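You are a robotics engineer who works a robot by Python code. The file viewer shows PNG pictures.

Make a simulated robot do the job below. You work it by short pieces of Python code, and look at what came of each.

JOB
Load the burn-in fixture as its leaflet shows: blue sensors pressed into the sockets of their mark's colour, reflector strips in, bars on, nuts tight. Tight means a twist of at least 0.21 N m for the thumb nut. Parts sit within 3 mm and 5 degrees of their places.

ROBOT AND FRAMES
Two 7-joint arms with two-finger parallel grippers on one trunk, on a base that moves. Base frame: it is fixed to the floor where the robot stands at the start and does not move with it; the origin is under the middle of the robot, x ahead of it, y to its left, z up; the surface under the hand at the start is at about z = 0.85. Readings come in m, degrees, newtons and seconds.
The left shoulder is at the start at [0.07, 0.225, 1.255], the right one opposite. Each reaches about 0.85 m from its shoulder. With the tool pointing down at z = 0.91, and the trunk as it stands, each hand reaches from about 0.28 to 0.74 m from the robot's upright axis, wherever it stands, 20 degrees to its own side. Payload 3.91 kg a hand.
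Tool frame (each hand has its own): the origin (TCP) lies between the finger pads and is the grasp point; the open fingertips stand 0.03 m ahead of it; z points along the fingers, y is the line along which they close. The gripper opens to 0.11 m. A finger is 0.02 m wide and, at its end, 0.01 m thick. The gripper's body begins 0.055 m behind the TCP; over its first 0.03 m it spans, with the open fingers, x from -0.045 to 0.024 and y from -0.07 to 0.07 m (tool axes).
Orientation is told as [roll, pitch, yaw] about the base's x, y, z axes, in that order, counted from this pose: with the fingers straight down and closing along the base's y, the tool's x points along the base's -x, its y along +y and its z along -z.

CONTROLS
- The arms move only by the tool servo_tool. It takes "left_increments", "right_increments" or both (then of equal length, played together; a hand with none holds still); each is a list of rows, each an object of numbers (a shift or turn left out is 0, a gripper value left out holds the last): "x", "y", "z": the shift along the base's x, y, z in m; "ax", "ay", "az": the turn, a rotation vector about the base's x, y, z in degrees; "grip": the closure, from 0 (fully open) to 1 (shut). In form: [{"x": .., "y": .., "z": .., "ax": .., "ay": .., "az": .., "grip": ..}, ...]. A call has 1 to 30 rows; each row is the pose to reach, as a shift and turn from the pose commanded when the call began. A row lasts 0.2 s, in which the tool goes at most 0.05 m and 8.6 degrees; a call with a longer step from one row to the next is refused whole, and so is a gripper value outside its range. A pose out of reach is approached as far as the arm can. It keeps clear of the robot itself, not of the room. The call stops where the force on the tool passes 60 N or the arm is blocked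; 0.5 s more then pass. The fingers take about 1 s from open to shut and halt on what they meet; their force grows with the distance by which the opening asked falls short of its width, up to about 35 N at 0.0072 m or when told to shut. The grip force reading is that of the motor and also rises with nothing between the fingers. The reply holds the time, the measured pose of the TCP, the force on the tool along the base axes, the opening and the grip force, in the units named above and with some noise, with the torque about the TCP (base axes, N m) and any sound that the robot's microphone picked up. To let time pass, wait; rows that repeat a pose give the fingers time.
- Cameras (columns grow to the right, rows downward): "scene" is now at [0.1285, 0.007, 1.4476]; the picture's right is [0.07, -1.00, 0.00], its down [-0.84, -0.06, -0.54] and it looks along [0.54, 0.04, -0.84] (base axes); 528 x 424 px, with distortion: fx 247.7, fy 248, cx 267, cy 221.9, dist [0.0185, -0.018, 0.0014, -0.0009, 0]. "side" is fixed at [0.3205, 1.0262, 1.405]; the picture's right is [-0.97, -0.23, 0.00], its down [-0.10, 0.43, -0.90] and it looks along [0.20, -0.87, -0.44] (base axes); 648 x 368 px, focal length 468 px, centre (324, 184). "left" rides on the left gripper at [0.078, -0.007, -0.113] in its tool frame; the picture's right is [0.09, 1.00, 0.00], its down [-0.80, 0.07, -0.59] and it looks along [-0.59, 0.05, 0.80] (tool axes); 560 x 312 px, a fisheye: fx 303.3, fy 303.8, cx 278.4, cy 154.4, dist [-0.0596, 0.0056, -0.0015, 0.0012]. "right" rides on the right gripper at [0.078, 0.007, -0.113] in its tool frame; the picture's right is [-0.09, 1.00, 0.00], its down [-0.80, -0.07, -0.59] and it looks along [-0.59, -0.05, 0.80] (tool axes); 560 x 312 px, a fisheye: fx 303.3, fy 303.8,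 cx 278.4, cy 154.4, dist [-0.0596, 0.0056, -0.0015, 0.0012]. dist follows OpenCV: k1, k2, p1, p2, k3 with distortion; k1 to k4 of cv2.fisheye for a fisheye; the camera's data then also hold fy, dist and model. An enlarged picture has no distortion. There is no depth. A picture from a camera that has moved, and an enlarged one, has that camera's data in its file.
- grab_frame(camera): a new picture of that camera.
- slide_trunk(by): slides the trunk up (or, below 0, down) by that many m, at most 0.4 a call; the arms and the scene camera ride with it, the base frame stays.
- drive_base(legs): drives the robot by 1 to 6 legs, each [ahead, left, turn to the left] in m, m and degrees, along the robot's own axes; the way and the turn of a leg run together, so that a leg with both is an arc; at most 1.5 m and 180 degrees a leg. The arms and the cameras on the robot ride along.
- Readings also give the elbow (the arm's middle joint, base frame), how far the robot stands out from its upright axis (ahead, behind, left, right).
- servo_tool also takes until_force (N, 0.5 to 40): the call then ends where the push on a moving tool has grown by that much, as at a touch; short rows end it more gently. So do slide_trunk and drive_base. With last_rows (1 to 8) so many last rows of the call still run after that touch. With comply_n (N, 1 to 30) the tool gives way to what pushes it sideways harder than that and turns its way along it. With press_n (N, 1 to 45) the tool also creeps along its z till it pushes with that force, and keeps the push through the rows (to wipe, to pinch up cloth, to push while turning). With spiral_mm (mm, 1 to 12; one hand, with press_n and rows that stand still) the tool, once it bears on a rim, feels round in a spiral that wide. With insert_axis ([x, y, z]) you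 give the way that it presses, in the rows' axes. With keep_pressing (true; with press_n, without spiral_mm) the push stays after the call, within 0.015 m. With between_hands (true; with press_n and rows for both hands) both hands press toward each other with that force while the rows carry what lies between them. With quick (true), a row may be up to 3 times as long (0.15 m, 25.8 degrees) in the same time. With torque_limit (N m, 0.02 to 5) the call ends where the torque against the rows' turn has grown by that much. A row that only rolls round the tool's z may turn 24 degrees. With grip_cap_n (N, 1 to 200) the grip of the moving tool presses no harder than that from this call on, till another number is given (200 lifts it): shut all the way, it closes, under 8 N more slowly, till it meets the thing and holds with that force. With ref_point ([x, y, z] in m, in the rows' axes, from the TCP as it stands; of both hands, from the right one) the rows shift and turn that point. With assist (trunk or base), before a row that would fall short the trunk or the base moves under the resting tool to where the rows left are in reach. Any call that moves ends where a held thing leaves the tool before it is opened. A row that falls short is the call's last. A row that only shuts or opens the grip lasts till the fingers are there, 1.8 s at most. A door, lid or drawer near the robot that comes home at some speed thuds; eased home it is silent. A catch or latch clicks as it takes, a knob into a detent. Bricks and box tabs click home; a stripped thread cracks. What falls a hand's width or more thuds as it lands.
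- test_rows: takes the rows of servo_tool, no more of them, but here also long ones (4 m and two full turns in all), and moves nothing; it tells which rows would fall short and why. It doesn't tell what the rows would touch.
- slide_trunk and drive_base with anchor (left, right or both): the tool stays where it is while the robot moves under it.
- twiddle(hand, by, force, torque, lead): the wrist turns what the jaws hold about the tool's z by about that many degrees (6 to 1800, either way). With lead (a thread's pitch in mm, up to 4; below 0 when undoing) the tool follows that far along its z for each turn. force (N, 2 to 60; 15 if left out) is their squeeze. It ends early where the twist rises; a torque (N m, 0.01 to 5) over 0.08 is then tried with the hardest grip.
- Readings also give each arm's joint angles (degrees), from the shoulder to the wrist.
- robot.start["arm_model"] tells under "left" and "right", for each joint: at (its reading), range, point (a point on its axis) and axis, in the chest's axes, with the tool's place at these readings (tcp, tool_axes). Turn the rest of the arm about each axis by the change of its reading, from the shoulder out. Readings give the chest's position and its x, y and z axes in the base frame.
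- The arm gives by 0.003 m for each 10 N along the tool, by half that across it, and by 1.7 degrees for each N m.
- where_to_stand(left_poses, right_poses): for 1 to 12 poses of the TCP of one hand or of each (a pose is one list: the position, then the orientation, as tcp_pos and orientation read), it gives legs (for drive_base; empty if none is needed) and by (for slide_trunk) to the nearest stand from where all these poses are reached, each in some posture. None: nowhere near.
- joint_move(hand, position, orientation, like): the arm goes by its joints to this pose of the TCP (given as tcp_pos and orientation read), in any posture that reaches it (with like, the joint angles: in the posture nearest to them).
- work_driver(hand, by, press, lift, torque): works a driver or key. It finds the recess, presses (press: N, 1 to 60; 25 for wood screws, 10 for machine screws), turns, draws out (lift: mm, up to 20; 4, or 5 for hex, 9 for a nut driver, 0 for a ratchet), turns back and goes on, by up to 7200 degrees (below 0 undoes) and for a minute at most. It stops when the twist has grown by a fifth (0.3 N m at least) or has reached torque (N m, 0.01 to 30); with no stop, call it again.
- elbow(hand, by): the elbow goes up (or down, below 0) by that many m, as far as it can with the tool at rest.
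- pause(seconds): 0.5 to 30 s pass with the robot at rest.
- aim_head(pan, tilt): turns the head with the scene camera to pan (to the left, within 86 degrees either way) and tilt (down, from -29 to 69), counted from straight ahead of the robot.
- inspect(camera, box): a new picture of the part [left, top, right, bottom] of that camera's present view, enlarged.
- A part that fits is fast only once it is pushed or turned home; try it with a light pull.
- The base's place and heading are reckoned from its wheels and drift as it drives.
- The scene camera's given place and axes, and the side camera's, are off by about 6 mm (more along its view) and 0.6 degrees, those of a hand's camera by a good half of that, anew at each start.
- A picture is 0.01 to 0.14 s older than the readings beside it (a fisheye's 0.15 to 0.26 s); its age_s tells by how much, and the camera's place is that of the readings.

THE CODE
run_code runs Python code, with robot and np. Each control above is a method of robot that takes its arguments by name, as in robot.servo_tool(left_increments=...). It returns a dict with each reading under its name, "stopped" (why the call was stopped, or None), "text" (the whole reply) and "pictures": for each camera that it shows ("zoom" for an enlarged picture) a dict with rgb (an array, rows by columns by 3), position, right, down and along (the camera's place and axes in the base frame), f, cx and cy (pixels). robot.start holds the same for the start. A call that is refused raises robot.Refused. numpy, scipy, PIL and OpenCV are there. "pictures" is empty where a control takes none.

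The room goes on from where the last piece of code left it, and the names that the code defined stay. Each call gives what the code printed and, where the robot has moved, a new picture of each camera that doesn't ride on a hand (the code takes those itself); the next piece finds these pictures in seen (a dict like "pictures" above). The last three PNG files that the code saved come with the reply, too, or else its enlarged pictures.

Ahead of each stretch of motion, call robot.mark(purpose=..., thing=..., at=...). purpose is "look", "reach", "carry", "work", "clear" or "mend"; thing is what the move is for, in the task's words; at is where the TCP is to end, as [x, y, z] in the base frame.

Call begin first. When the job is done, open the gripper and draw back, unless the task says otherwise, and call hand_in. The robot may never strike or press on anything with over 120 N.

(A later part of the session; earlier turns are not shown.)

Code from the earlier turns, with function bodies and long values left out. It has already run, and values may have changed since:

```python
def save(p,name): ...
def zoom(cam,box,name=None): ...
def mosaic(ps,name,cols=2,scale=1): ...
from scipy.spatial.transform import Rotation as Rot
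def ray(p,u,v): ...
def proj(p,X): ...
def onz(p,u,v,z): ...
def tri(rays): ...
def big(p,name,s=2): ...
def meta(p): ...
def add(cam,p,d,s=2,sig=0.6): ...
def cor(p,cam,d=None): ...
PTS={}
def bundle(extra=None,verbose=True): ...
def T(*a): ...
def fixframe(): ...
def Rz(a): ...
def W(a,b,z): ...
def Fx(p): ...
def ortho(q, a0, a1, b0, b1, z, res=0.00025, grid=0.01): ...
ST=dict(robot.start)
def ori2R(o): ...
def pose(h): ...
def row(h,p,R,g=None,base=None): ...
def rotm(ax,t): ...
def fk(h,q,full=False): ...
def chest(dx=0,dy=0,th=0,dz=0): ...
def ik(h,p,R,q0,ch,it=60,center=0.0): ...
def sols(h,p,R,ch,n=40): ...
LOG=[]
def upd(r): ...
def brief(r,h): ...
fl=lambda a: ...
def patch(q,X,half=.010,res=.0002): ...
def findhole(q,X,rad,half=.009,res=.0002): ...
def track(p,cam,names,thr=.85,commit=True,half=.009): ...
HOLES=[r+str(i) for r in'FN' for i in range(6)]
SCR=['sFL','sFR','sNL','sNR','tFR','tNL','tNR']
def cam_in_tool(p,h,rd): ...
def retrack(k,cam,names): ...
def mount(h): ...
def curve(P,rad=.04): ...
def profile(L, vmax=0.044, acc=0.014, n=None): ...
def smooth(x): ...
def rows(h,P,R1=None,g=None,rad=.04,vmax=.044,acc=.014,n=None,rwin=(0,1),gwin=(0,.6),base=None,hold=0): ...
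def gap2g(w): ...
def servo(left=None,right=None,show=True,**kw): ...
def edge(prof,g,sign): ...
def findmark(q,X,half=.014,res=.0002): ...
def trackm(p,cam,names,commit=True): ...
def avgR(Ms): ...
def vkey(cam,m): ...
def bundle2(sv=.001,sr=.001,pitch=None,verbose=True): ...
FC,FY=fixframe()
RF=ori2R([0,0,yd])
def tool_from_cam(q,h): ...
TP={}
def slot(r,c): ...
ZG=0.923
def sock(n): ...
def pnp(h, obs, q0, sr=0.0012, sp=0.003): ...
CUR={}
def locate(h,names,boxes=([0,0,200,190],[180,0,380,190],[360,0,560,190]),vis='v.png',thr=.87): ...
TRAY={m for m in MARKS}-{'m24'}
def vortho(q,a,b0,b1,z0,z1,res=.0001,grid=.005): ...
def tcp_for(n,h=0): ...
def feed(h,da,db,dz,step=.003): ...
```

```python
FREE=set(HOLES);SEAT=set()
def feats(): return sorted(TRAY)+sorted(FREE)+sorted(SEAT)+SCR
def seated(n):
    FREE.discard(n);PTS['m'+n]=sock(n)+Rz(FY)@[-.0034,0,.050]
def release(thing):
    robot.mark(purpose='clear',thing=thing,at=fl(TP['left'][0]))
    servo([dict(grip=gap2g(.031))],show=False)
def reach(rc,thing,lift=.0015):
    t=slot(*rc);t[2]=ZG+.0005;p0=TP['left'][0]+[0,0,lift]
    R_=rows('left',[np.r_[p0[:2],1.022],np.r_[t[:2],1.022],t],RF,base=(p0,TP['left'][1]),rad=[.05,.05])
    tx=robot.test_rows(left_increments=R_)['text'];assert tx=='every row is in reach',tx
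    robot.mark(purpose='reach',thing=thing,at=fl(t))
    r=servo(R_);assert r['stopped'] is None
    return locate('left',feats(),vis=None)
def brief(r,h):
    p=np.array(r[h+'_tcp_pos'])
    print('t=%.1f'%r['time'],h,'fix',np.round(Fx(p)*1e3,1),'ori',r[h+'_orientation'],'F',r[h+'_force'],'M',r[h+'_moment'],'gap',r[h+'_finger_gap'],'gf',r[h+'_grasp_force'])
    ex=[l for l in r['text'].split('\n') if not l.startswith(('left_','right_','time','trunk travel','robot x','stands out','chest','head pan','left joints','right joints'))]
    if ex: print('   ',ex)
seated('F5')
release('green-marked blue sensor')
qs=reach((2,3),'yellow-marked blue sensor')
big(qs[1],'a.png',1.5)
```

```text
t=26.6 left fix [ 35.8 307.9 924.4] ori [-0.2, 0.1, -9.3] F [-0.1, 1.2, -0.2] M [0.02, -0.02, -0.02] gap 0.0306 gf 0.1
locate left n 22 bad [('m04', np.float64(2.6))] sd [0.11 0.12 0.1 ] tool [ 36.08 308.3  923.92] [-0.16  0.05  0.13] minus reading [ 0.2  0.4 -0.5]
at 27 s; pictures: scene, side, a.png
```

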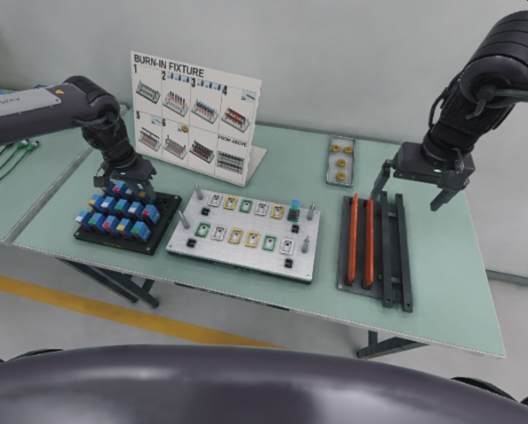

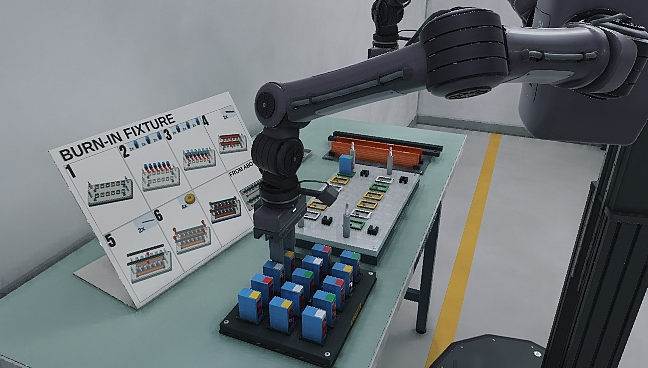

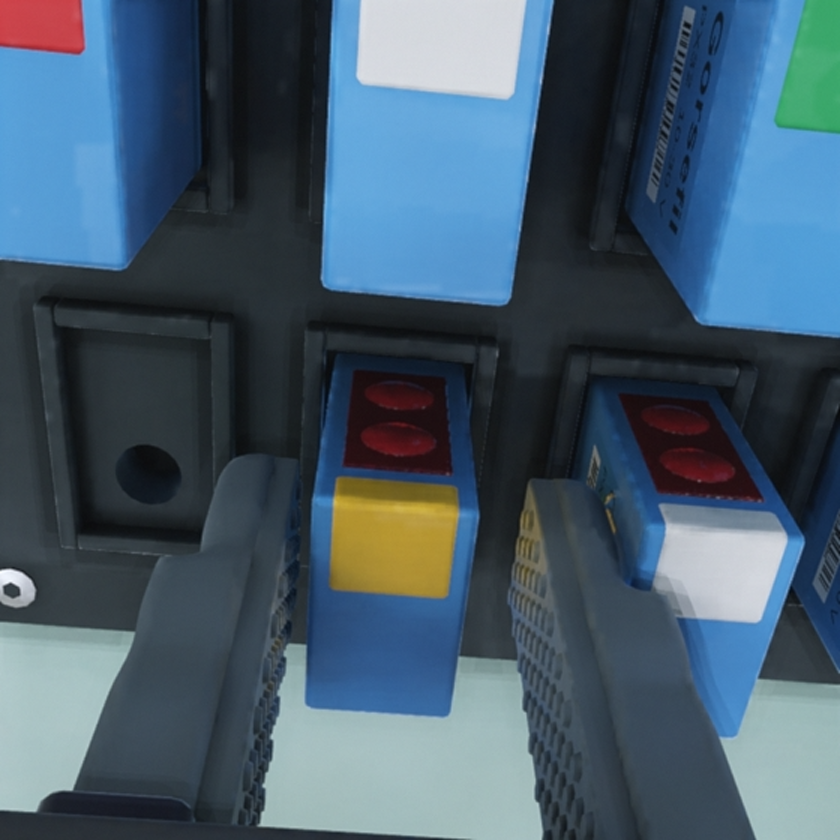

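```python
INH={}
def grasp(rc,thing):
    t=slot(*rc);t[2]=ZG+.0005
    d=np.linalg.norm(t-TP['left'][0])
    R_=rows('left',[t],RF,base=TP['left'],acc=.009) if d>.004 else [row('left',t,RF,base=TP['left'])]
    R_.append(dict(R_[-1],grip=1.0))
    robot.mark(purpose='reach',thing=thing,at=fl(t))
    r=servo(R_);assert r['stopped'] is None and .017<r['left_finger_gap']<.021
    TRAY.discard('m%d%d'%rc)
    qs=locate('left',feats(),vis=None)
    INH['a']=(Fx(slot(*rc))-Fx(TP['left'][0]))[0];INH['dz']=.9181-TP['left'][0][2]
    return qs
def inhand():
    q=cor(zoom('left',[235,50,335,170]),'left',CUR['left']);tp,tR=TP['left'];Rm=tR.as_matrix()
    X=tp+Rm@[INH['a']-.0034,0,INH['dz']];f=findmark(q,X)
    top=Rm.T@(f[0]-tp)
    X=tp+Rm@[INH['a']-.0155,0,INH['dz']-.05];im,ok,AA,BB=patch(q,X,.014,.0001)
    g=im.astype(np.float32);s=(g[...,2]-g[...,0])/(g.sum(2)+30)*255
    pa=s[:,np.abs(BB[0])<.006].mean(1);m=np.abs(AA[:,0])<.0018;da,st=edge(pa[m],AA[m,0],-1)
    bot=Rm.T@(X+Rz(FY)@[da,0,0]-tp)
    est=[INH['a'],top[0]+.0036,bot[0]+.01555];print('in hand a: grasp, mark, bottom',np.round(np.array(est)*1e3,2),'b',round(top[1]*1e3,2),'dz',round(INH['dz']*1e3,2),f[1],round(st,1))
    INH['plug']=np.array([.2*est[0]+.2*est[1]+.6*est[2]+.008,top[1],INH['dz']-.060]);INH['est']=est
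    return q
def plug_err(n):
    tp,tR=TP['left'];return Fx(sock(n)+Rz(FY)@[.008,0,0])-Fx(tp+tR.as_matrix()@INH['plug'])
def carry(n,thing,zc=1.04):
    t=sock(n)-Rz(FY)@[INH['a'],0,INH['dz']-.05];p0=TP['left'][0]
    R_=rows('left',[np.r_[p0[:2],zc],np.r_[t[:2],zc],t+[0,0,.0165]],RF,base=TP['left'],rad=[.045,.055])
    tx=robot.test_rows(left_increments=R_)['text'];assert tx=='every row is in reach',tx
    robot.mark(purpose='carry',thing=thing,at=fl(t))
    r=servo(R_);assert r['stopped'] is None
    qs=locate('left',[x for x in feats() if x!=n],vis=None)
    for k in [k for k in PTS if k[0]=='m' and k[1] in'FN' and k not in SEAT]:
        fs=[f for f in(findmark(q,PTS[k]) for q in qs) if f is not None and f[1]]
        if fs and np.abs(fs[0][3][:2]).max()<.0015: print('seated',k,np.round(fs[0][3]*1e3,2));PTS[k]=fs[0][0];SEAT.add(k)
    inhand();print('plug to hole',np.round(plug_err(n)*1e3,2))
    return qs
grasp((2,3),'yellow-marked blue sensor')
qs=carry('F4','yellow-marked blue sensor')
big(qs[1],'a.png',1.5)
```

```text
t=28.1 left fix [ 35.6 303.2 923.9] ori [-0.2, 0.1, -9.3] F [0.2, -0.7, 0.1] M [-0.01, 0.01, -0.01] gap 0.019 gf 35.2
locate left n 20 bad [('m04', np.float64(2.5))] sd [0.12 0.12 0.09] tool [ 34.95 305.45 922.84] [-0.18  0.02  0.14] minus reading [-0.7  2.2 -1.1]
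t=32.5 left fix [ 70.1 -72.2 956.1] ori [0.3, 0.0, -9.3] F [-0.1, -0.8, 0.1] M [0.0, 0.02, -0.03] gap 0.019 gf 35.4
locate left n 11 bad [] sd [0.25 0.28 0.25] tool [ 70.54 -74.03 956.1 ] [0.23 0.04 0.15] minus reading [ 0.5 -1.8  0. ]
seated mF5 [-0.02 -0.03 14.34]
in hand a: grasp, mark, bottom [0.65 1.03 0.96] b -0.01 dz -4.74 True 6.3
plug to hole [ 0.79  4.59 -8.36]
at 32 s; pictures: scene, side, a.png
```

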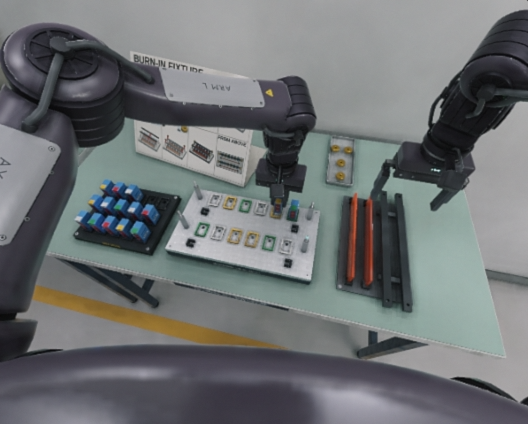

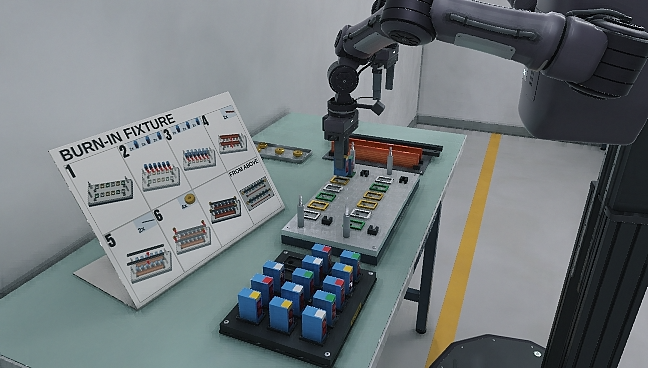

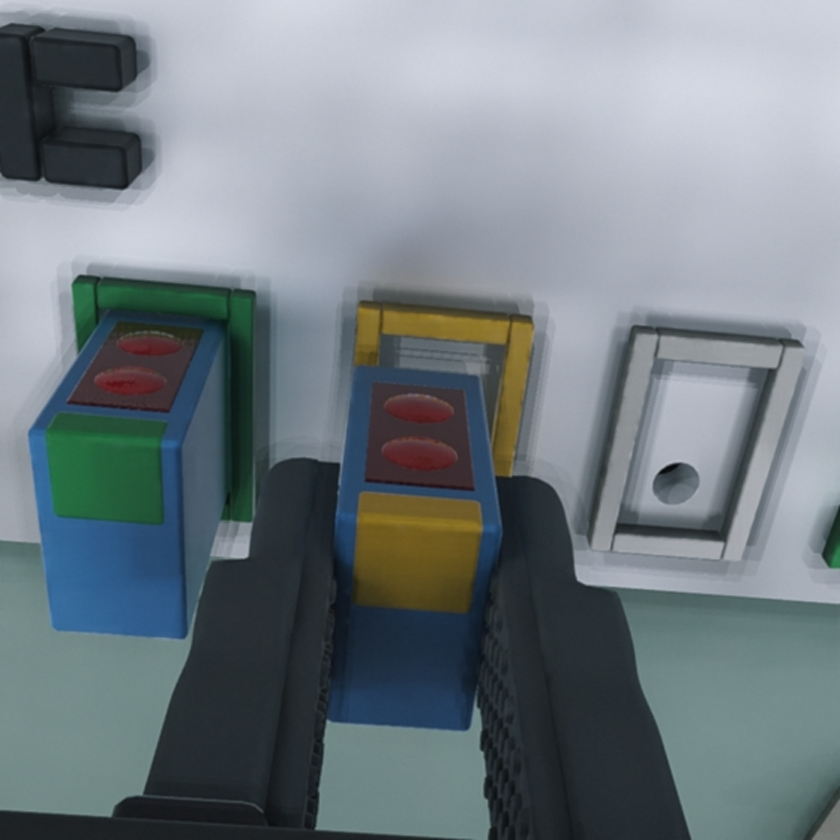

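```python
for r in LOG:
    c=np.array(r['chest position']);C=np.array(r['chest axes']).T
    p,R=fk('left',r['left_joint angles'])
    print(r['time'],r['chest position'],np.round(np.degrees([C[2,1],C[0,2],C[1,0]]),2),r['robot x, y, heading'],np.round(Fx(C@p+c)*1e3,1),np.round(Fx(r['left_tcp_pos'])*1e3,1),r['left_orientation'],np.round(Fx(r['right_tcp_pos'])*1e3,1),r['left_joint angles'])
```

```text
6.1 [0.0048, 0.0016, 1.254] [-0.06  0.26  0.  ] [-0.0027, 0.0004, 0.0] [  14.3  270.4 1124.6] [  18.8  273.  1121.5] [-0.2, 0.2, -9.6] [  91.4 -125.8 1177. ] [136.2, 39.9, -139.5, 85.2, -77.5, 34.9, 114.4]
8.8 [0.006, 0.0008, 1.2548] [-0.01  0.25  0.  ] [-0.0027, 0.0004, 0.0] [ 34.1 263.2 977.1] [ 37.1 265.4 973.8] [0.1, -0.1, -9.7] [  48.9 -336.2 1069.6] [112.0, 43.3, -128.9, 82.3, -68.6, 18.4, 117.4]
10.9 [0.0065, 0.0003, 1.2559] [-0.01  0.25  0.  ] [-0.0027, 0.0004, 0.0] [ 33.3 266.  927.6] [ 35.6 266.7 923.3] [0.1, 0.0, -9.2] [  48.9 -336.2 1069.7] [103.5, 43.7, -125.6, 79.3, -65.8, 14.0, 116.4]
15.2 [0.0052, -0.0022, 1.2557] [0.1  0.26 0.  ] [-0.0027, 0.0004, 0.0] [  69.2 -116.9  969.6] [  72.3 -115.1  966.3] [0.1, 0.0, -9.2] [  48.8 -339.3 1070.3] [103.1, -6.5, -116.5, 66.0, -69.2, 22.9, 154.5]
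16.5 [0.0053, -0.0022, 1.2557] [0.09 0.26 0.  ] [-0.0027, 0.0004, 0.0] [  68.  -115.4  957. ] [  71.8 -114.2  953.9] [-0.2, 0.0, -9.7] [  48.7 -339.2 1070.3] [101.7, -5.9, -116.8, 66.5, -68.0, 21.5, 154.2]
18.1 [0.0053, -0.0023, 1.2556] [0.1  0.26 0.  ] [-0.0027, 0.0004, 0.0] [  68.4 -116.3  951.5] [  71.2 -113.4  947.6] [-0.2, 0.2, -9.7] [  48.9 -339.3 1070.1] [100.9, -6.4, -117.0, 65.5, -68.0, 21.4, 153.8]
19.3 [0.002, -0.0013, 1.255] [0.08 0.09 0.  ] [-0.0027, 0.0004, 0.0] [  68.7 -115.2  941.6] [  71.4 -114.4  939. ] [-0.2, -0.3, -9.7] [  45.9 -338.4 1070.2] [99.5, -6.7, -117.5, 64.4, -67.2, 20.4, 153.4]
20.0 [0.0029, -0.0013, 1.2556] [0.08 0.13 0.  ] [-0.0027, 0.0004, 0.0] [  68.6 -114.9  941.9] [  71.4 -114.4  939. ] [-0.1, -0.2, -9.7] [  48.2 -337.4 1070.2] [99.5, -6.6, -117.4, 64.6, -67.3, 20.3, 153.5]
20.9 [0.0051, -0.0018, 1.255] [0.09 0.22 0.01] [-0.0027, 0.0004, 0.0] [  68.8 -115.9  941.7] [  71.7 -114.5  939. ] [-0.1, 0.0, -9.8] [  48.8 -337.8 1070.4] [99.6, -6.7, -117.2, 64.7, -67.7, 20.4, 153.5]
21.6 [0.0056, -0.0022, 1.256] [0.1  0.28 0.  ] [-0.0027, 0.0004, 0.0] [  68.6 -115.3  942.3] [  71.8 -114.5  939.1] [-0.1, 0.0, -9.8] [  49.2 -337.9 1070.3] [99.6, -6.5, -117.1, 64.9, -67.8, 20.3, 153.5]
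22.7 [0.0053, -0.0022, 1.2561] [0.1  0.26 0.  ] [-0.0027, 0.0004, 0.0] [  68.7 -115.6  943.7] [  72.2 -114.1  941.2] [-0.1, 0.1, -9.8] [  49.  -337.9 1070.1] [99.7, -6.6, -117.1, 64.7, -67.9, 20.6, 153.3]
26.6 [0.0052, -0.0011, 1.2568] [-0.01  0.26  0.  ] [-0.0027, 0.0004, 0.0] [ 31.9 305.9 928.1] [ 35.8 307.9 924.4] [-0.2, 0.1, -9.3] [  48.8 -337.1 1070.6] [102.7, 45.7, -125.9, 73.8, -66.3, 15.8, 109.4]
28.1 [0.0051, -0.0009, 1.2568] [-0.02  0.25  0.  ] [-0.0027, 0.0004, 0.0] [ 33.1 300.6 927.7] [ 35.6 303.2 923.9] [-0.2, 0.1, -9.3] [  48.7 -337.  1070.7] [102.5, 45.4, -125.5, 74.2, -66.3, 15.5, 110.0]
32.5 [0.0048, -0.0015, 1.2552] [0.08 0.26 0.  ] [-0.0027, 0.0004, 0.0] [ 67.  -74.3 958.6] [ 70.1 -72.2 956.1] [0.3, 0.0, -9.3] [  49.1 -338.  1069.7] [103.7, 0.0, -118.7, 72.1, -66.6, 21.3, 153.8]
at 32 s; pictures: none, as the robot has not moved
```

```python
def insert(n,thing,tol=.00045):
    t=sock(n)-Rz(FY)@[INH['plug'][0]-.008,0,INH['dz']-.05]
    robot.mark(purpose='carry',thing=thing,at=fl(t))
    nm=[x for x in feats() if x!=n]
    for it in range(4):
        e=plug_err(n);h=-e[2];lat=np.hypot(e[0],e[1])
        if lat<tol and h<.0032: break
        h1=max(.0008,min(h-.0005,.0020 if it==0 else .0012))
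        dz=h1-h;d=Rz(FY)@[e[0],e[1],0];k=3 if abs(dz)>.004 else 1
        R_=[dict(x=float(d[0]*w),y=float(d[1]*w),z=float(dz*u)) for w,u in ([(.55,.4),(.92,.8),(1,1)] if k==3 else [(1,1)])]
        r=servo(R_,show=False);assert r['stopped'] is None
        locate('left',nm,vis=None);print('  plug to hole',np.round(plug_err(n)*1e3,2),r['left_force'])
    robot.mark(purpose='work',thing=thing,at=fl(t))
    r=servo([dict(z=0.)]*6,press_n=25)
    qs=locate('left',nm,vis=None);e=plug_err(n);print('  depth of plug',round(e[2]*1e3,2))
    if e[2]<.009: print('NOT SEATED');return qs,False
    snap='snap' in r['text'];z0=TP['left'][0][2]
    r=servo([dict(z=.007)]+[dict(z=.0122)]*3)
    qs=locate('left',nm,vis=None);rise=TP['left'][0][2]-z0;print('  pull',r['left_force'][2],'rise',round(rise*1e3,2),'snap',snap)
    ok=r['left_force'][2]<-1.5 and rise<.001
    if ok: seated(n)
    return qs,ok
qs,ok=insert('F4','yellow-marked blue sensor');print(ok)
big(qs[1],'a.png',1.5)
```

```text
locate left n 12 bad [] sd [0.26 0.26 0.23] tool [ 72.26 -68.41 949.66] [ 0.27 -0.04  0.06] minus reading [-0.8 -0.7 -0.2]
  plug to hole [-1.02 -1.06 -1.93] [0.8, 0.5, 0.0]
locate left n 12 bad [] sd [0.26 0.24 0.22] tool [ 71.53 -68.29 948.17] [0.3  0.02 0.16] minus reading [ 0.9 -1.   0.2]
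  plug to hole [-0.23 -1.23 -0.43] [-0.2, 0.6, -0.7]
locate left n 12 bad [] sd [0.24 0.24 0.22] tool [ 71.   -68.75 948.41] [0.31 0.01 0.16] minus reading [-1.  -0.2 -0.9]
  plug to hole [ 0.3  -0.78 -0.67] [0.1, 0.3, -0.6]
locate left n 12 bad [] sd [0.23 0.24 0.21] tool [ 71.17 -69.95 948.48] [0.31 0.01 0.15] minus reading [0.3 0.2 0.2]
  plug to hole [ 0.12  0.43 -0.74] [-0.2, 0.3, -1.0]
t=36.3 left fix [ 70.8 -71.7 948. ] ori [0.0, -0.2, -9.2] F [-4.0, 1.4, 23.7] M [0.02, 0.05, -0.02] gap 0.019 gf 35.4
locate left n 12 bad [] sd [0.26 0.24 0.22] tool [ 70.74 -71.13 947.42] [ 0.14 -0.22  0.2 ] minus reading [-0.1  0.5 -0.6]
  depth of plug 0.29
NOT SEATED
False
at 36 s; pictures: scene, side, a.png
```

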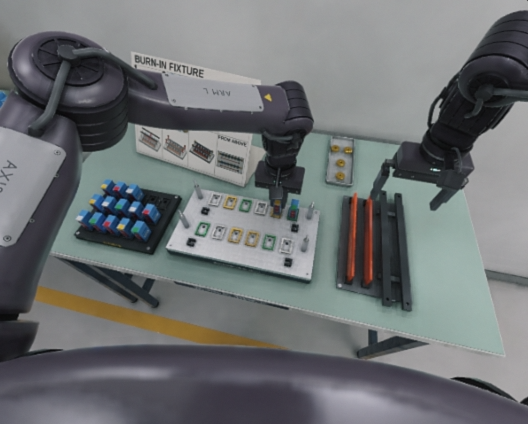

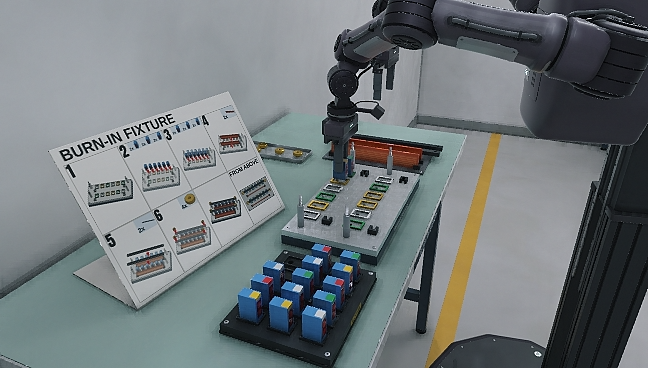

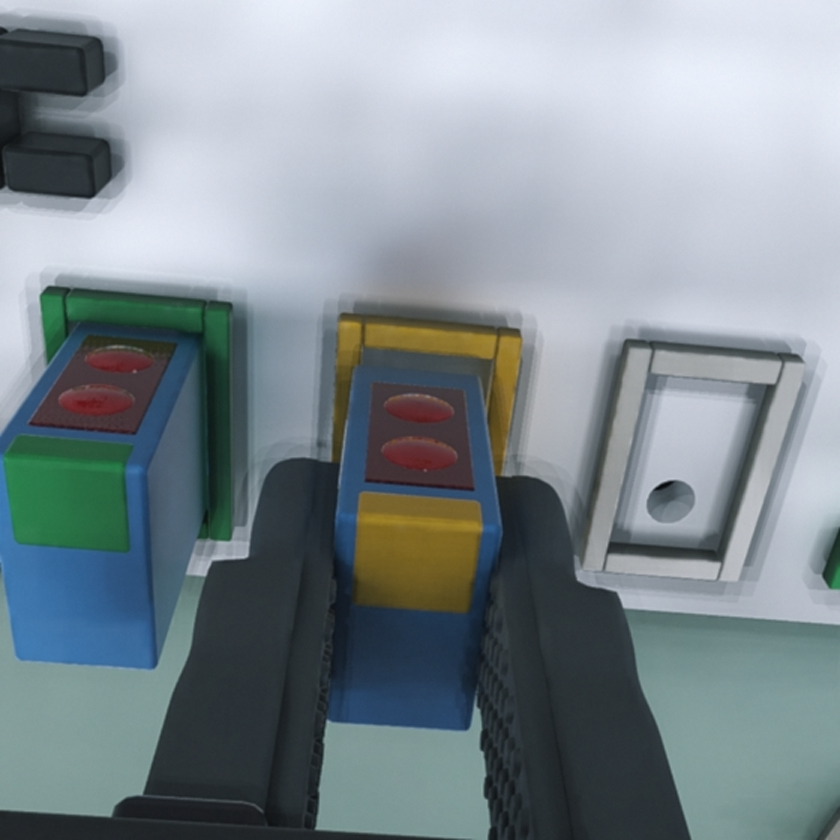

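```python
n='F4';thing='yellow-marked blue sensor';nm=[x for x in feats() if x!=n]
e=plug_err(n);print(e*1e3);d=Rz(FY)@[0,.0014,0]
robot.mark(purpose='mend',thing=thing,at=fl(sock(n)+[0,0,.055]))
r=servo([dict(z=.007),dict(z=.0115),dict(x=float(d[0]),y=float(d[1]),z=.0115)])
locate('left',nm,vis=None);print('  plug to hole',np.round(plug_err(n)*1e3,2))
robot.mark(purpose='work',thing=thing,at=fl(sock(n)+[0,0,.055]))
r=servo([dict(z=0.)]*3,press_n=25,spiral_mm=3)
qs=locate('left',nm,vis=None);print('  plug to hole',np.round(plug_err(n)*1e3,2))
big(qs[1],'a.png',1.5)
```

```text
[0.3031 1.782  0.289 ]
t=37.2 left fix [ 71.4 -68.6 947.8] ori [0.2, -0.1, -9.3] F [1.3, -1.7, 0.1] M [-0.06, -0.12, 0.01] gap 0.019 gf 35.0
locate left n 12 bad [] sd [0.23 0.25 0.22] tool [ 70.81 -69.62 947.03] [ 0.3  -0.13  0.12] minus reading [-0.6 -1.  -0.8]
  plug to hole [0.33 0.1  0.69]
t=41.1 left fix [ 71.  -67.8 937.1] ori [0.0, 0.5, -9.3] F [-3.4, 0.4, 2.7] M [-0.01, 0.13, -0.03] gap 0.019 gf 35.4
    ['the left tool went since the first touch: [0.0008, 0.0, -0.006]', 'heard: snap', 'stopped in row 3 (left hand): it sank and bears again, or is held from two sides; the commanded pose is now the measured one']
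locate left n 12 bad [] sd [0.22 0.22 0.2 ] tool [ 71.45 -69.29 937.69] [0.03 0.41 0.09] minus reading [ 0.5 -1.5  0.6]
  plug to hole [ 0.3   0.08 10.11]
at 41 s; pictures: scene, side, a.png
```

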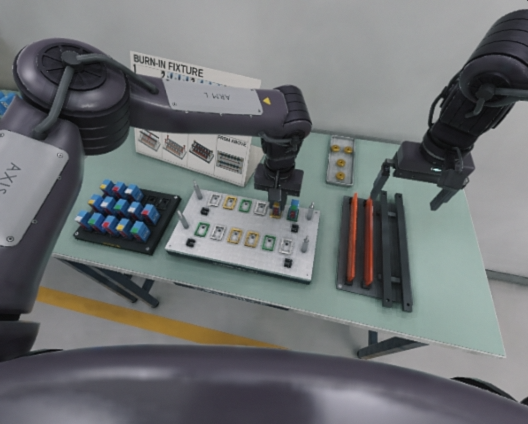

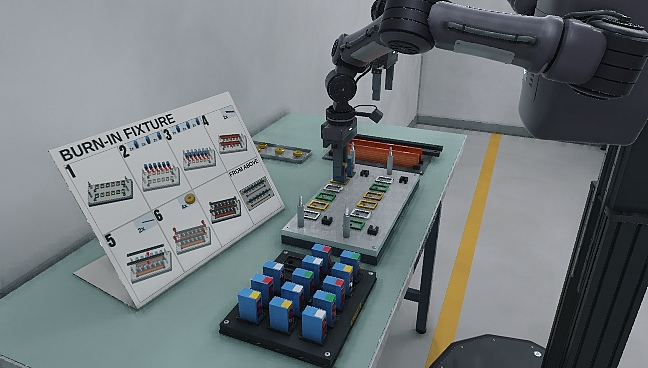

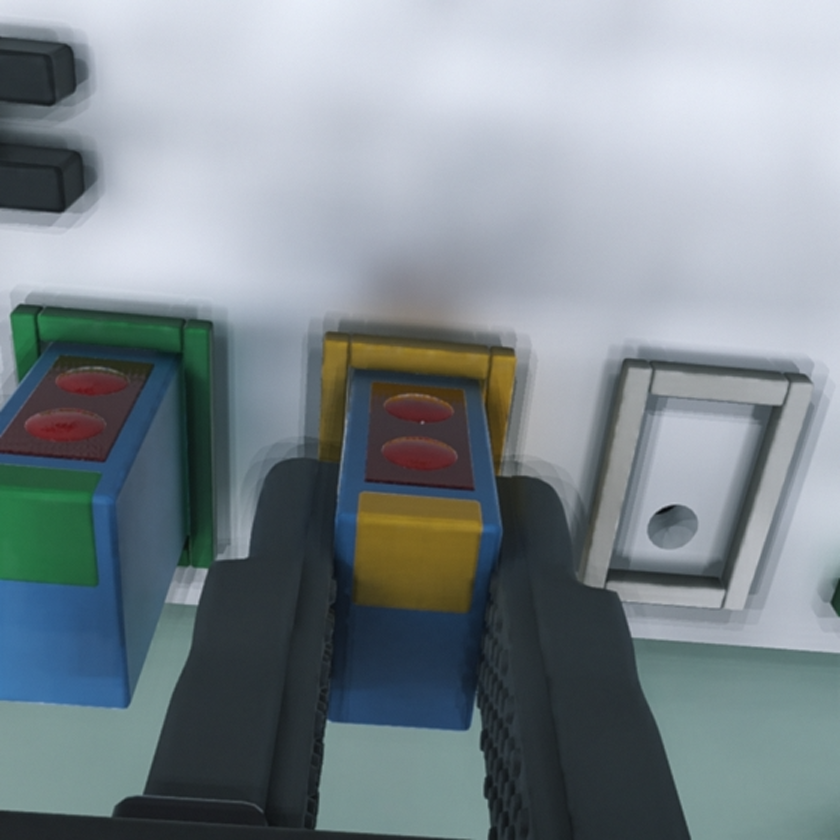

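```python
def pull(n):
    nm=[x for x in feats() if x!=n];z0=TP['left'][0][2];f0=ST['left_force'][2]
    r=servo([dict(z=float(.002+max(f0,0)/2300))]*3)
    qs=locate('left',nm,vis=None);rise=TP['left'][0][2]-z0;print('  pull',r['left_force'][2],'rise',round(rise*1e3,2),'depth',round(plug_err(n)[2]*1e3,2))
    ok=r['left_force'][2]<-1.5 and rise<.001
    if ok: seated(n)
    return ok
def reach(rc,thing,lift=.0015):
    t=slot(*rc);t[2]=ZG+.0005;p0=TP['left'][0]+[0,0,lift];tt=t+Rz(FY)@[0,-.0025,.033]
    R_=rows('left',[np.r_[p0[:2],1.018],np.r_[tt[:2],1.018],tt],RF,base=(p0,TP['left'][1]),rad=[.05,.055],acc=.012)
    tx=robot.test_rows(left_increments=R_)['text'];assert tx=='every row is in reach',tx
    robot.mark(purpose='reach',thing=thing,at=fl(t))
    r=servo(R_);assert r['stopped'] is None
    qs=locate('left',feats(),vis=None);print('  target',np.round(Fx(t)*1e3,1))
    return qs
ok=pull('F4');assert ok
release(thing)
thing='white-marked blue sensor'
qs=reach((2,2),thing);big(qs[1],'a.png',1.5)
```

```text
t=41.8 left fix [ 71.  -67.8 937.1] ori [0.0, 0.4, -9.4] F [-1.8, -0.2, -5.7] M [-0.04, 0.19, -0.04] gap 0.019 gf 35.1
locate left n 12 bad [] sd [0.21 0.23 0.2 ] tool [ 71.43 -69.28 937.96] [0.05 0.4  0.07] minus reading [ 0.5 -1.5  0.9]
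  pull -5.7 rise 0.27 depth 9.84
t=47.3 left fix [ 37.6 344.1 958.9] ori [-0.1, -0.5, -9.4] F [0.2, -0.4, -0.3] M [0.01, 0.02, -0.01] gap 0.0308 gf 0.2
locate left n 21 bad [] sd [0.15 0.16 0.14] tool [ 36.72 345.7  957.84] [-0.17 -0.53  0.11] minus reading [-0.9  1.6 -1.1]
  target [ 35.6 345.4 923.5]
at 47 s; pictures: scene, side, a.png
```

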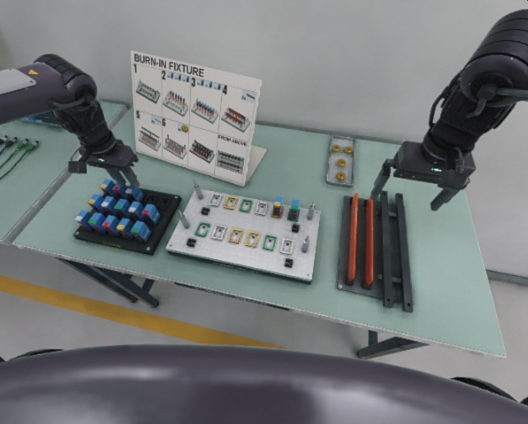

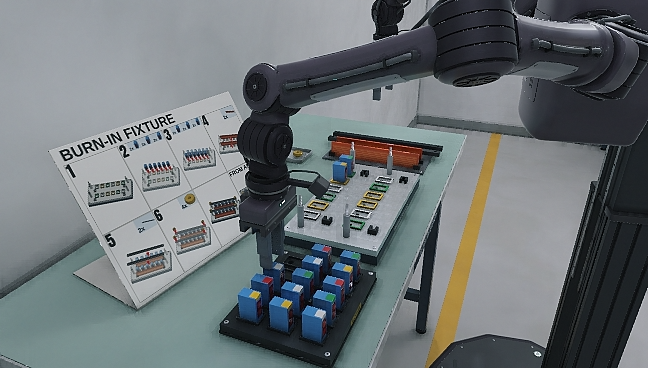

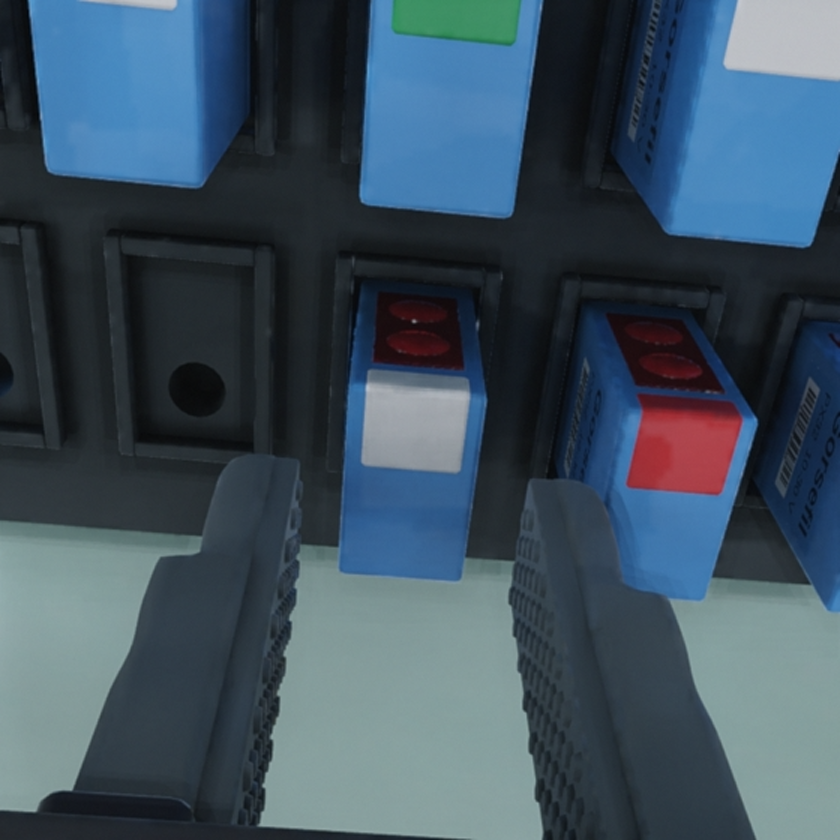

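```python
def carry(n,thing,zc=1.04,comp=.003):
    t=sock(n)-Rz(FY)@[INH['a'],0,INH['dz']-.05];p0=TP['left'][0];tt=t+Rz(FY)@[0,comp,0]
    R_=rows('left',[np.r_[p0[:2],zc],np.r_[tt[:2],zc],tt+[0,0,.018]],RF,base=TP['left'],rad=[.045,.055],acc=.012)
    tx=robot.test_rows(left_increments=R_)['text'];assert tx=='every row is in reach',tx
    robot.mark(purpose='carry',thing=thing,at=fl(t))
    r=servo(R_);assert r['stopped'] is None
    qs=locate('left',[x for x in feats() if x!=n],vis=None)
    for k in [k for k in PTS if k[0]=='m' and k[1] in'FN' and k not in SEAT]:
        fs=[f for f in(findmark(q,PTS[k]) for q in qs) if f is not None and f[1]]
        if fs and np.abs(fs[0][3][:2]).max()<.0015: print('seated',k,np.round(fs[0][3]*1e3,2));PTS[k]=fs[0][0];SEAT.add(k)
    inhand();print('plug to hole',np.round(plug_err(n)*1e3,2))
    return qs
def insert(n,thing):
    t=sock(n)-Rz(FY)@[INH['plug'][0]-.008,0,INH['dz']-.05]
    nm=[x for x in feats() if x!=n]
    e=plug_err(n);dz=e[2]+.0008;d=.85*Rz(FY)@[e[0],e[1],0]
    r=servo([dict(x=float(d[0]*w),y=float(d[1]*w),z=float(dz*u)) for w,u in [(.55,.35),(.92,.75),(1,1)]],show=False);assert r['stopped'] is None
    locate('left',nm,vis=None);e=plug_err(n);print('  plug to hole',np.round(e*1e3,2),r['left_force'])
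    assert np.hypot(e[0],e[1])<.003
    robot.mark(purpose='work',thing=thing,at=fl(t))
    r=servo([dict(z=0.)]*3,press_n=25,spiral_mm=3)
    qs=locate('left',nm,vis=None);e=plug_err(n);print('  plug to hole',np.round(e*1e3,2))
    ok=e[2]>.009 and pull(n)
    return qs,ok
grasp((2,2),thing);carry('F3',thing)
qs,ok=insert('F3',thing);print(ok);big(qs[1],'a.png',1.2)
```

```text
t=49.1 left fix [ 37.5 343.3 922.6] ori [0.2, 0.1, -9.2] F [0.2, 1.2, 0.3] M [0.03, -0.01, 0.02] gap 0.019 gf 35.3
locate left n 15 bad [('m04', np.float64(3.0))] sd [0.12 0.12 0.1 ] tool [ 37.   343.28 921.87] [0.18 0.21 0.11] minus reading [-0.5  0.  -0.7]
t=53.5 left fix [ 74.8 -20.  956.1] ori [0.0, -0.1, -9.8] F [0.3, -0.5, -0.1] M [0.02, 0.02, 0.02] gap 0.0189 gf 35.0
locate left n 14 bad [] sd [0.22 0.24 0.17] tool [ 73.78 -20.1  955.66] [-0.02 -0.17 -0.35] minus reading [-1.  -0.1 -0.4]
seated mF4 [ 0.63 -0.25 14.94]
in hand a: grasp, mark, bottom [-1.4  -1.13 -1.15] b 0.0 dz -3.77 True 6.8
plug to hole [-0.57 -2.93 -8.9 ]
locate left n 15 bad [] sd [0.23 0.22 0.16] tool [ 71.89 -22.23 948.85] [ 0.01 -0.17 -0.36] minus reading [-0.4 -0.8  0.6]
  plug to hole [ 1.31 -0.83 -2.09] [-0.4, 0.1, 0.6]
t=57.9 left fix [ 74.  -23.5 937. ] ori [0.2, 0.2, -9.6] F [-1.6, 0.2, 1.0] M [0.01, 0.17, -0.01] gap 0.0189 gf 34.6
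    ['the left tool went since the first touch: [0.0008, -0.0003, -0.0058]', 'heard: snap', 'stopped in row 3 (left hand): it sank and bears again, or is held from two sides; the commanded pose is now the measured one']
locate left n 14 bad [] sd [0.22 0.21 0.15] tool [ 73.19 -23.42 936.64] [ 0.21  0.19 -0.2 ] minus reading [-0.8  0.1 -0.4]
  plug to hole [ 0.42  0.11 10.15]
t=58.6 left fix [ 73.8 -23.5 937. ] ori [0.2, 0.1, -9.6] F [-0.9, -0.7, -6.3] M [-0.03, 0.09, 0.0] gap 0.0189 gf 34.9
locate left n 14 bad [] sd [0.21 0.25 0.16] tool [ 72.99 -23.45 936.64] [ 0.25  0.01 -0.2 ] minus reading [-0.8  0.1 -0.4]
  pull -6.3 rise -0.0 depth 10.13
True
at 59 s; pictures: scene, side, a.png
```

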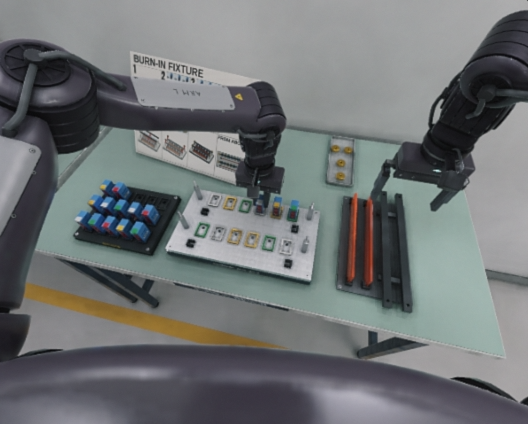

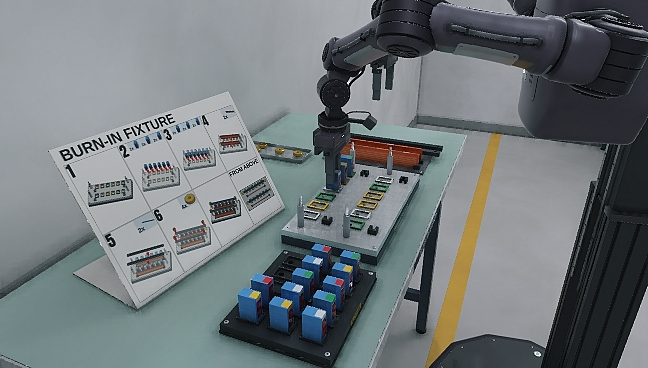

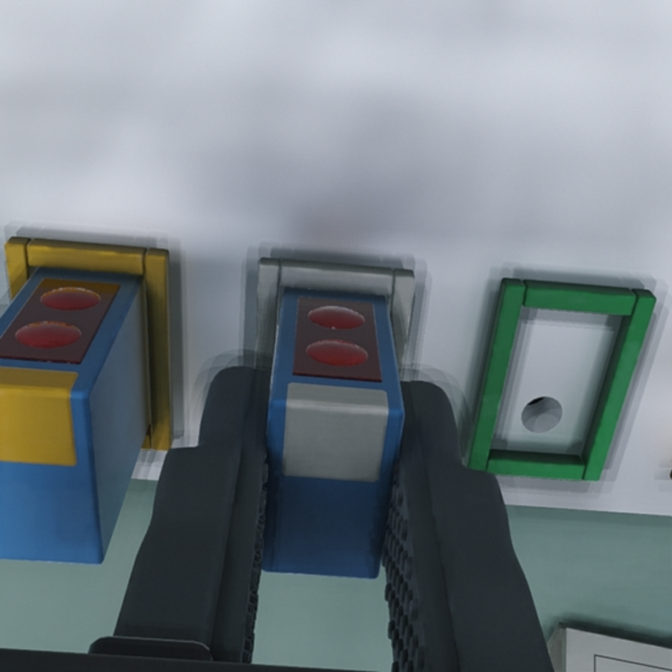

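```python
def cycle(rc,n,col,comp=.0015):
    global thing
    release(thing);thing=col+'-marked blue sensor'
    q0=reach(rc,thing);e=Fx(slot(*rc))-Fx(TP['left'][0]);assert abs(e[0])<.006 and abs(e[1])<.006
    q1=grasp(rc,thing);q2=carry(n,thing,comp=comp)
    qs,ok=insert(n,thing);print(n,'OK' if ok else 'FAILED')
    mosaic([q0[1],q1[1],q2[1],qs[1]],n+'.png',4,.7)
    return ok
cycle((1,2),'F2','green')
```

```text
t=64.1 left fix [-20.  346.5 956.2] ori [0.1, -0.2, -9.6] F [-0.1, -0.4, -0.2] M [-0.02, 0.03, 0.0] gap 0.0308 gf 0.1
locate left n 20 bad [] sd [0.2  0.19 0.16] tool [-20.09 345.38 955.87] [ 0.12 -0.25 -0.18] minus reading [-0.1 -1.1 -0.3]
  target [-20.6 345.4 923.5]
t=65.9 left fix [-19.8 343.9 923.5] ori [0.0, 0.0, -9.1] F [0.2, 0.6, -0.1] M [0.05, -0.03, -0.02] gap 0.0189 gf 34.8
locate left n 12 bad [] sd [0.17 0.16 0.13] tool [-19.4  343.73 922.79] [0.01 0.03 0.31] minus reading [ 0.4 -0.2 -0.7]
t=70.1 left fix [ 73.6  25.8 957. ] ori [-0.2, -0.1, -9.5] F [-0.8, 0.6, -0.6] M [0.01, -0.03, 0.0] gap 0.0189 gf 34.7
locate left n 15 bad [] sd [0.22 0.21 0.17] tool [ 72.97  23.81 957.08] [-0.17 -0.03 -0.09] minus reading [-0.6 -2.   0.1]
seated mF3 [-0.21 -0.4  15.29]
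in hand a: grasp, mark, bottom [-1.15 -0.81 -0.81] b -0.01 dz -4.69 True 7.8
plug to hole [ 0.08 -0.61 -9.39]
locate left n 15 bad [] sd [0.19 0.17 0.16] tool [ 72.35  23.86 950.31] [-0.16  0.06 -0.11] minus reading [-1.7 -0.6  0.4]
  plug to hole [ 0.8  -0.66 -2.62] [0.2, -0.3, -1.1]
t=74.7 left fix [ 73.5  23.8 938.6] ori [0.1, 0.5, -9.6] F [-4.1, 1.2, 2.3] M [0.02, 0.16, -0.01] gap 0.0189 gf 35.2
    ['the left tool went since the first touch: [0.0006, -0.0004, -0.0058]', 'heard: snap', 'stopped in row 3 (left hand): it sank and bears again, or is held from two sides; the commanded pose is now the measured one']
locate left n 15 bad [] sd [0.19 0.18 0.15] tool [ 73.23  22.87 937.92] [ 0.06  0.49 -0.19] minus reading [-0.3 -0.9 -0.7]
  plug to hole [0.4  0.09 9.82]
t=75.4 left fix [ 73.5  23.8 938.7] ori [0.1, 0.4, -9.6] F [-2.4, -1.1, -6.1] M [0.01, 0.16, -0.01] gap 0.0189 gf 35.4
locate left n 15 bad [] sd [0.2  0.22 0.19] tool [ 73.29  22.93 938.03] [ 0.01  0.54 -0.2 ] minus reading [-0.2 -0.8 -0.7]
  pull -6.1 rise 0.11 depth 9.72
F2 OK
at 75 s; pictures: scene, side, F2.png
```

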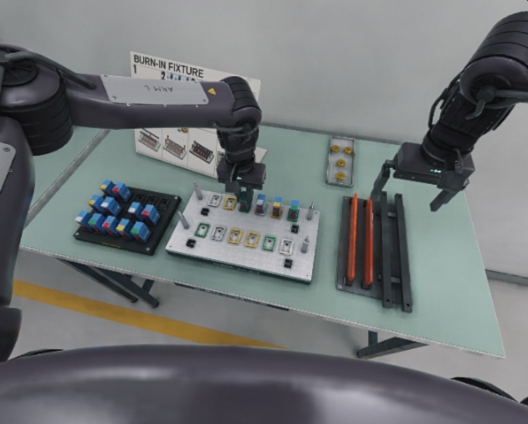

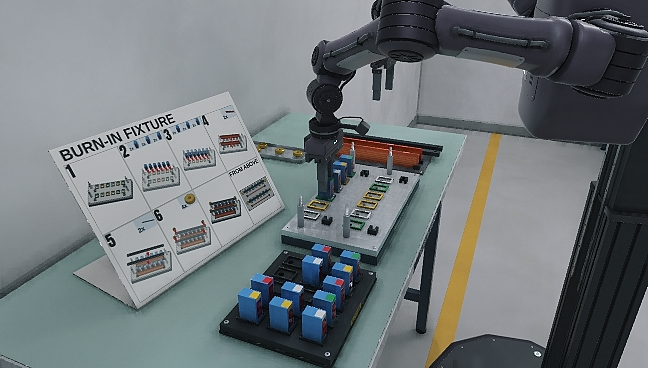

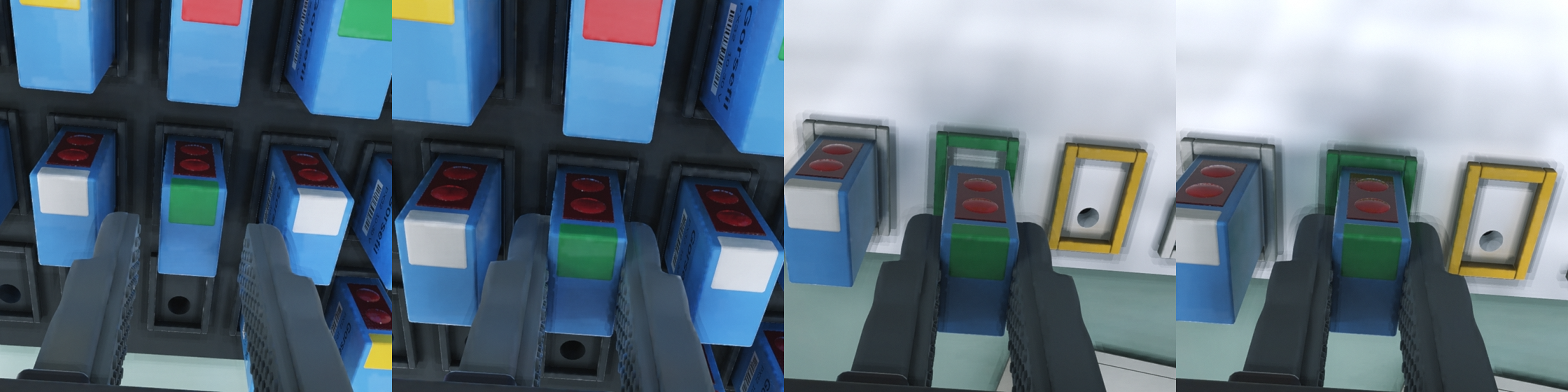

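```python
def grasp(rc,thing):
    t=slot(*rc);t[2]=ZG+.001;tt=t+Rz(FY)@[-.0008,.0012,0]
    R_=rows('left',[tt],RF,base=TP['left'],acc=.008)
    R_.append(dict(R_[-1],grip=1.0))
    r=servo(R_);assert r['stopped'] is None and .017<r['left_finger_gap']<.021
    TRAY.discard('m%d%d'%rc)
    qs=locate('left',feats(),vis=None)
    INH['a']=(Fx(slot(*rc))-Fx(TP['left'][0]))[0];INH['dz']=.9181-TP['left'][0][2]
    return qs
def insert(n,thing):
    t=sock(n)-Rz(FY)@[INH['plug'][0]-.008,0,INH['dz']-.05]
    nm=[x for x in feats() if x!=n]
    e=plug_err(n);dz=e[2]+.0002;d=Rz(FY)@[.9*e[0]+.0005,.95*e[1],0]
    r=servo([dict(x=float(d[0]*w),y=float(d[1]*w),z=float(dz*u)) for w,u in [(.55,.35),(.92,.75),(1,1)]],show=False);assert r['stopped'] is None
    locate('left',nm,vis=None);e=plug_err(n);print('  plug to hole',np.round(e*1e3,2),r['left_force'])
    assert np.hypot(e[0],e[1])<.003
    robot.mark(purpose='work',thing=thing,at=fl(t))
    r=servo([dict(z=0.)]*3,press_n=25,spiral_mm=3)
    qs=locate('left',nm,vis=None);e=plug_err(n);print('  plug to hole',np.round(e*1e3,2))
    ok=e[2]>.009 and pull(n)
    return qs,ok
cycle((2,0),'F1','yellow') and cycle((1,3),'F0','white')
```

```text
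t=81.1 left fix [ 38.  424.  956.5] ori [0.1, -0.4, -9.1] F [-0.3, -0.7, -0.3] M [0.0, 0.03, -0.02] gap 0.031 gf 0.0
locate left n 18 bad [] sd [0.2  0.17 0.15] tool [ 37.53 425.2  955.53] [ 0.02 -0.41  0.17] minus reading [-0.4  1.2 -1. ]
  target [ 35.6 425.4 923.5]
t=83.0 left fix [ 32.9 424.5 924.7] ori [-0.1, -0.1, -9.4] F [0.5, -0.5, 1.4] M [0.01, 0.01, 0.0] gap 0.0187 gf 34.6
locate left n 12 bad [] sd [0.18 0.15 0.16] tool [ 33.67 425.   925.34] [-0.14 -0.17 -0.05] minus reading [0.7 0.5 0.6]
t=87.1 left fix [ 72.   72.3 958.8] ori [0.1, 0.0, -9.5] F [0.2, -0.7, 0.1] M [-0.01, -0.02, 0.01] gap 0.0187 gf 34.3
locate left n 15 bad [] sd [0.22 0.18 0.15] tool [ 70.71  69.14 958.88] [0.13 0.07 0.01] minus reading [-1.3 -3.1  0.1]
seated mF2 [ 0.2  -0.08 14.32]
in hand a: grasp, mark, bottom [1.93 2.22 2.01] b -0.01 dz -7.24 True 7.0
plug to hole [-0.46 -0.22 -8.63]
locate left n 15 bad [] sd [0.19 0.21 0.19] tool [ 70.85  69.78 950.13] [0.08 0.15 0.01] minus reading [-0.  -0.6  0.1]
  plug to hole [-0.52 -0.8   0.14] [-4.6, -2.0, 5.1]
t=96.1 left fix [ 65.6  64.5 944.2] ori [5.2, -4.7, -9.6] F [1.3, -4.7, 0.5] M [-0.39, 0.03, 0.03] gap 0.0187 gf 35.3
    ['the left tool went since the first touch: [-0.0061, -0.0046, -0.0038]']
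locate left n 15 bad [('F0', np.float64(2.9))] sd [0.16 0.2  0.2 ] tool [ 64.85  63.28 942.34] [ 5.45 -4.81 -0.04] minus reading [-0.8 -1.2 -1.9]
  plug to hole [-0.27 -0.57  6.52]
F1 FAILED
at 96 s; pictures: scene, side, F1.png
```

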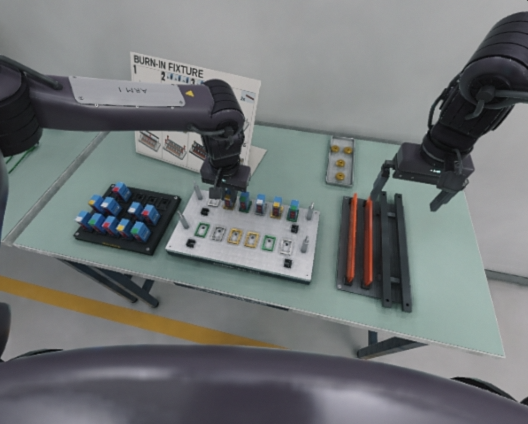

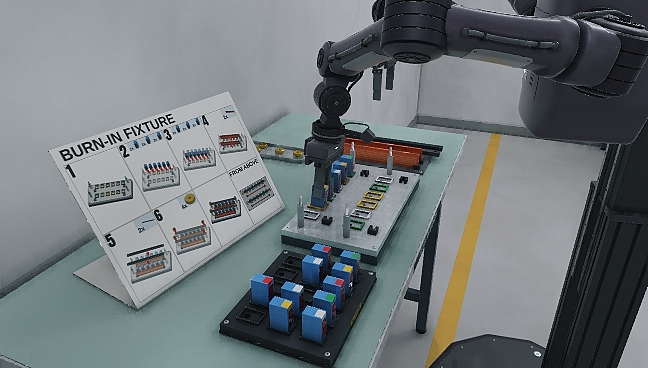

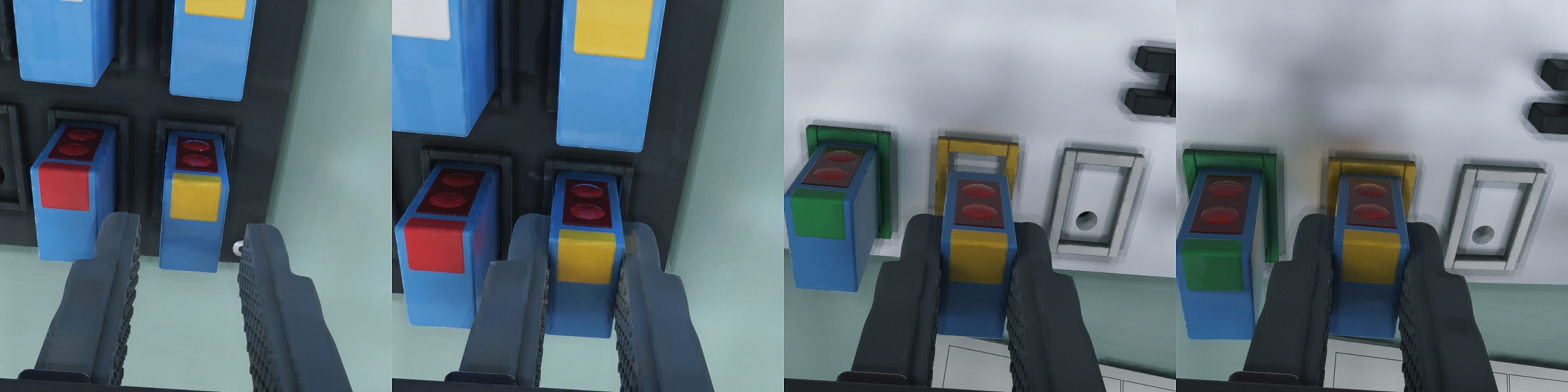

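```python
n='F1';nm=[x for x in feats() if x!=n]
tp,tR=TP['left'];piv=INH['plug']+[0,0,.003];P0=tp+tR.apply(piv)
P1=sock(n)+Rz(FY)@[.008,0,0];P1[2]=P0[2]+.0005
rv=(RF*tR.inv()).as_rotvec();R_=[]
for w in(.15,.4,.7,.92,1,1,1):
    Rw=Rot.from_rotvec(rv*w)*tR;R_.append(row('left',P0+(P1-P0)*w-Rw.apply(piv),Rw,base=TP['left']))
robot.mark(purpose='mend',thing=thing,at=fl(sock(n)+[0,0,.057]))
r=servo(R_)
qs=locate('left',nm,vis=None);inhand();print('  plug to hole',np.round(plug_err(n)*1e3,2));big(qs[1],'a.png',1.5)
```

```text
t=97.6 left fix [ 70.6  69.8 944.9] ori [0.3, 0.4, -9.9] F [-0.4, -3.2, 1.2] M [-0.25, 0.0, -0.03] gap 0.0187 gf 35.1
locate left n 15 bad [] sd [0.19 0.15 0.13] tool [ 70.59  69.2  944.3 ] [ 0.27  0.34 -0.55] minus reading [-0.1 -0.6 -0.6]
in hand a: grasp, mark, bottom [1.93 2.23 0.71] b 0.17 dz -7.24 True 12.4
  plug to hole [ 0.75 -0.53  5.99]
at 98 s; pictures: scene, side, a.png
```

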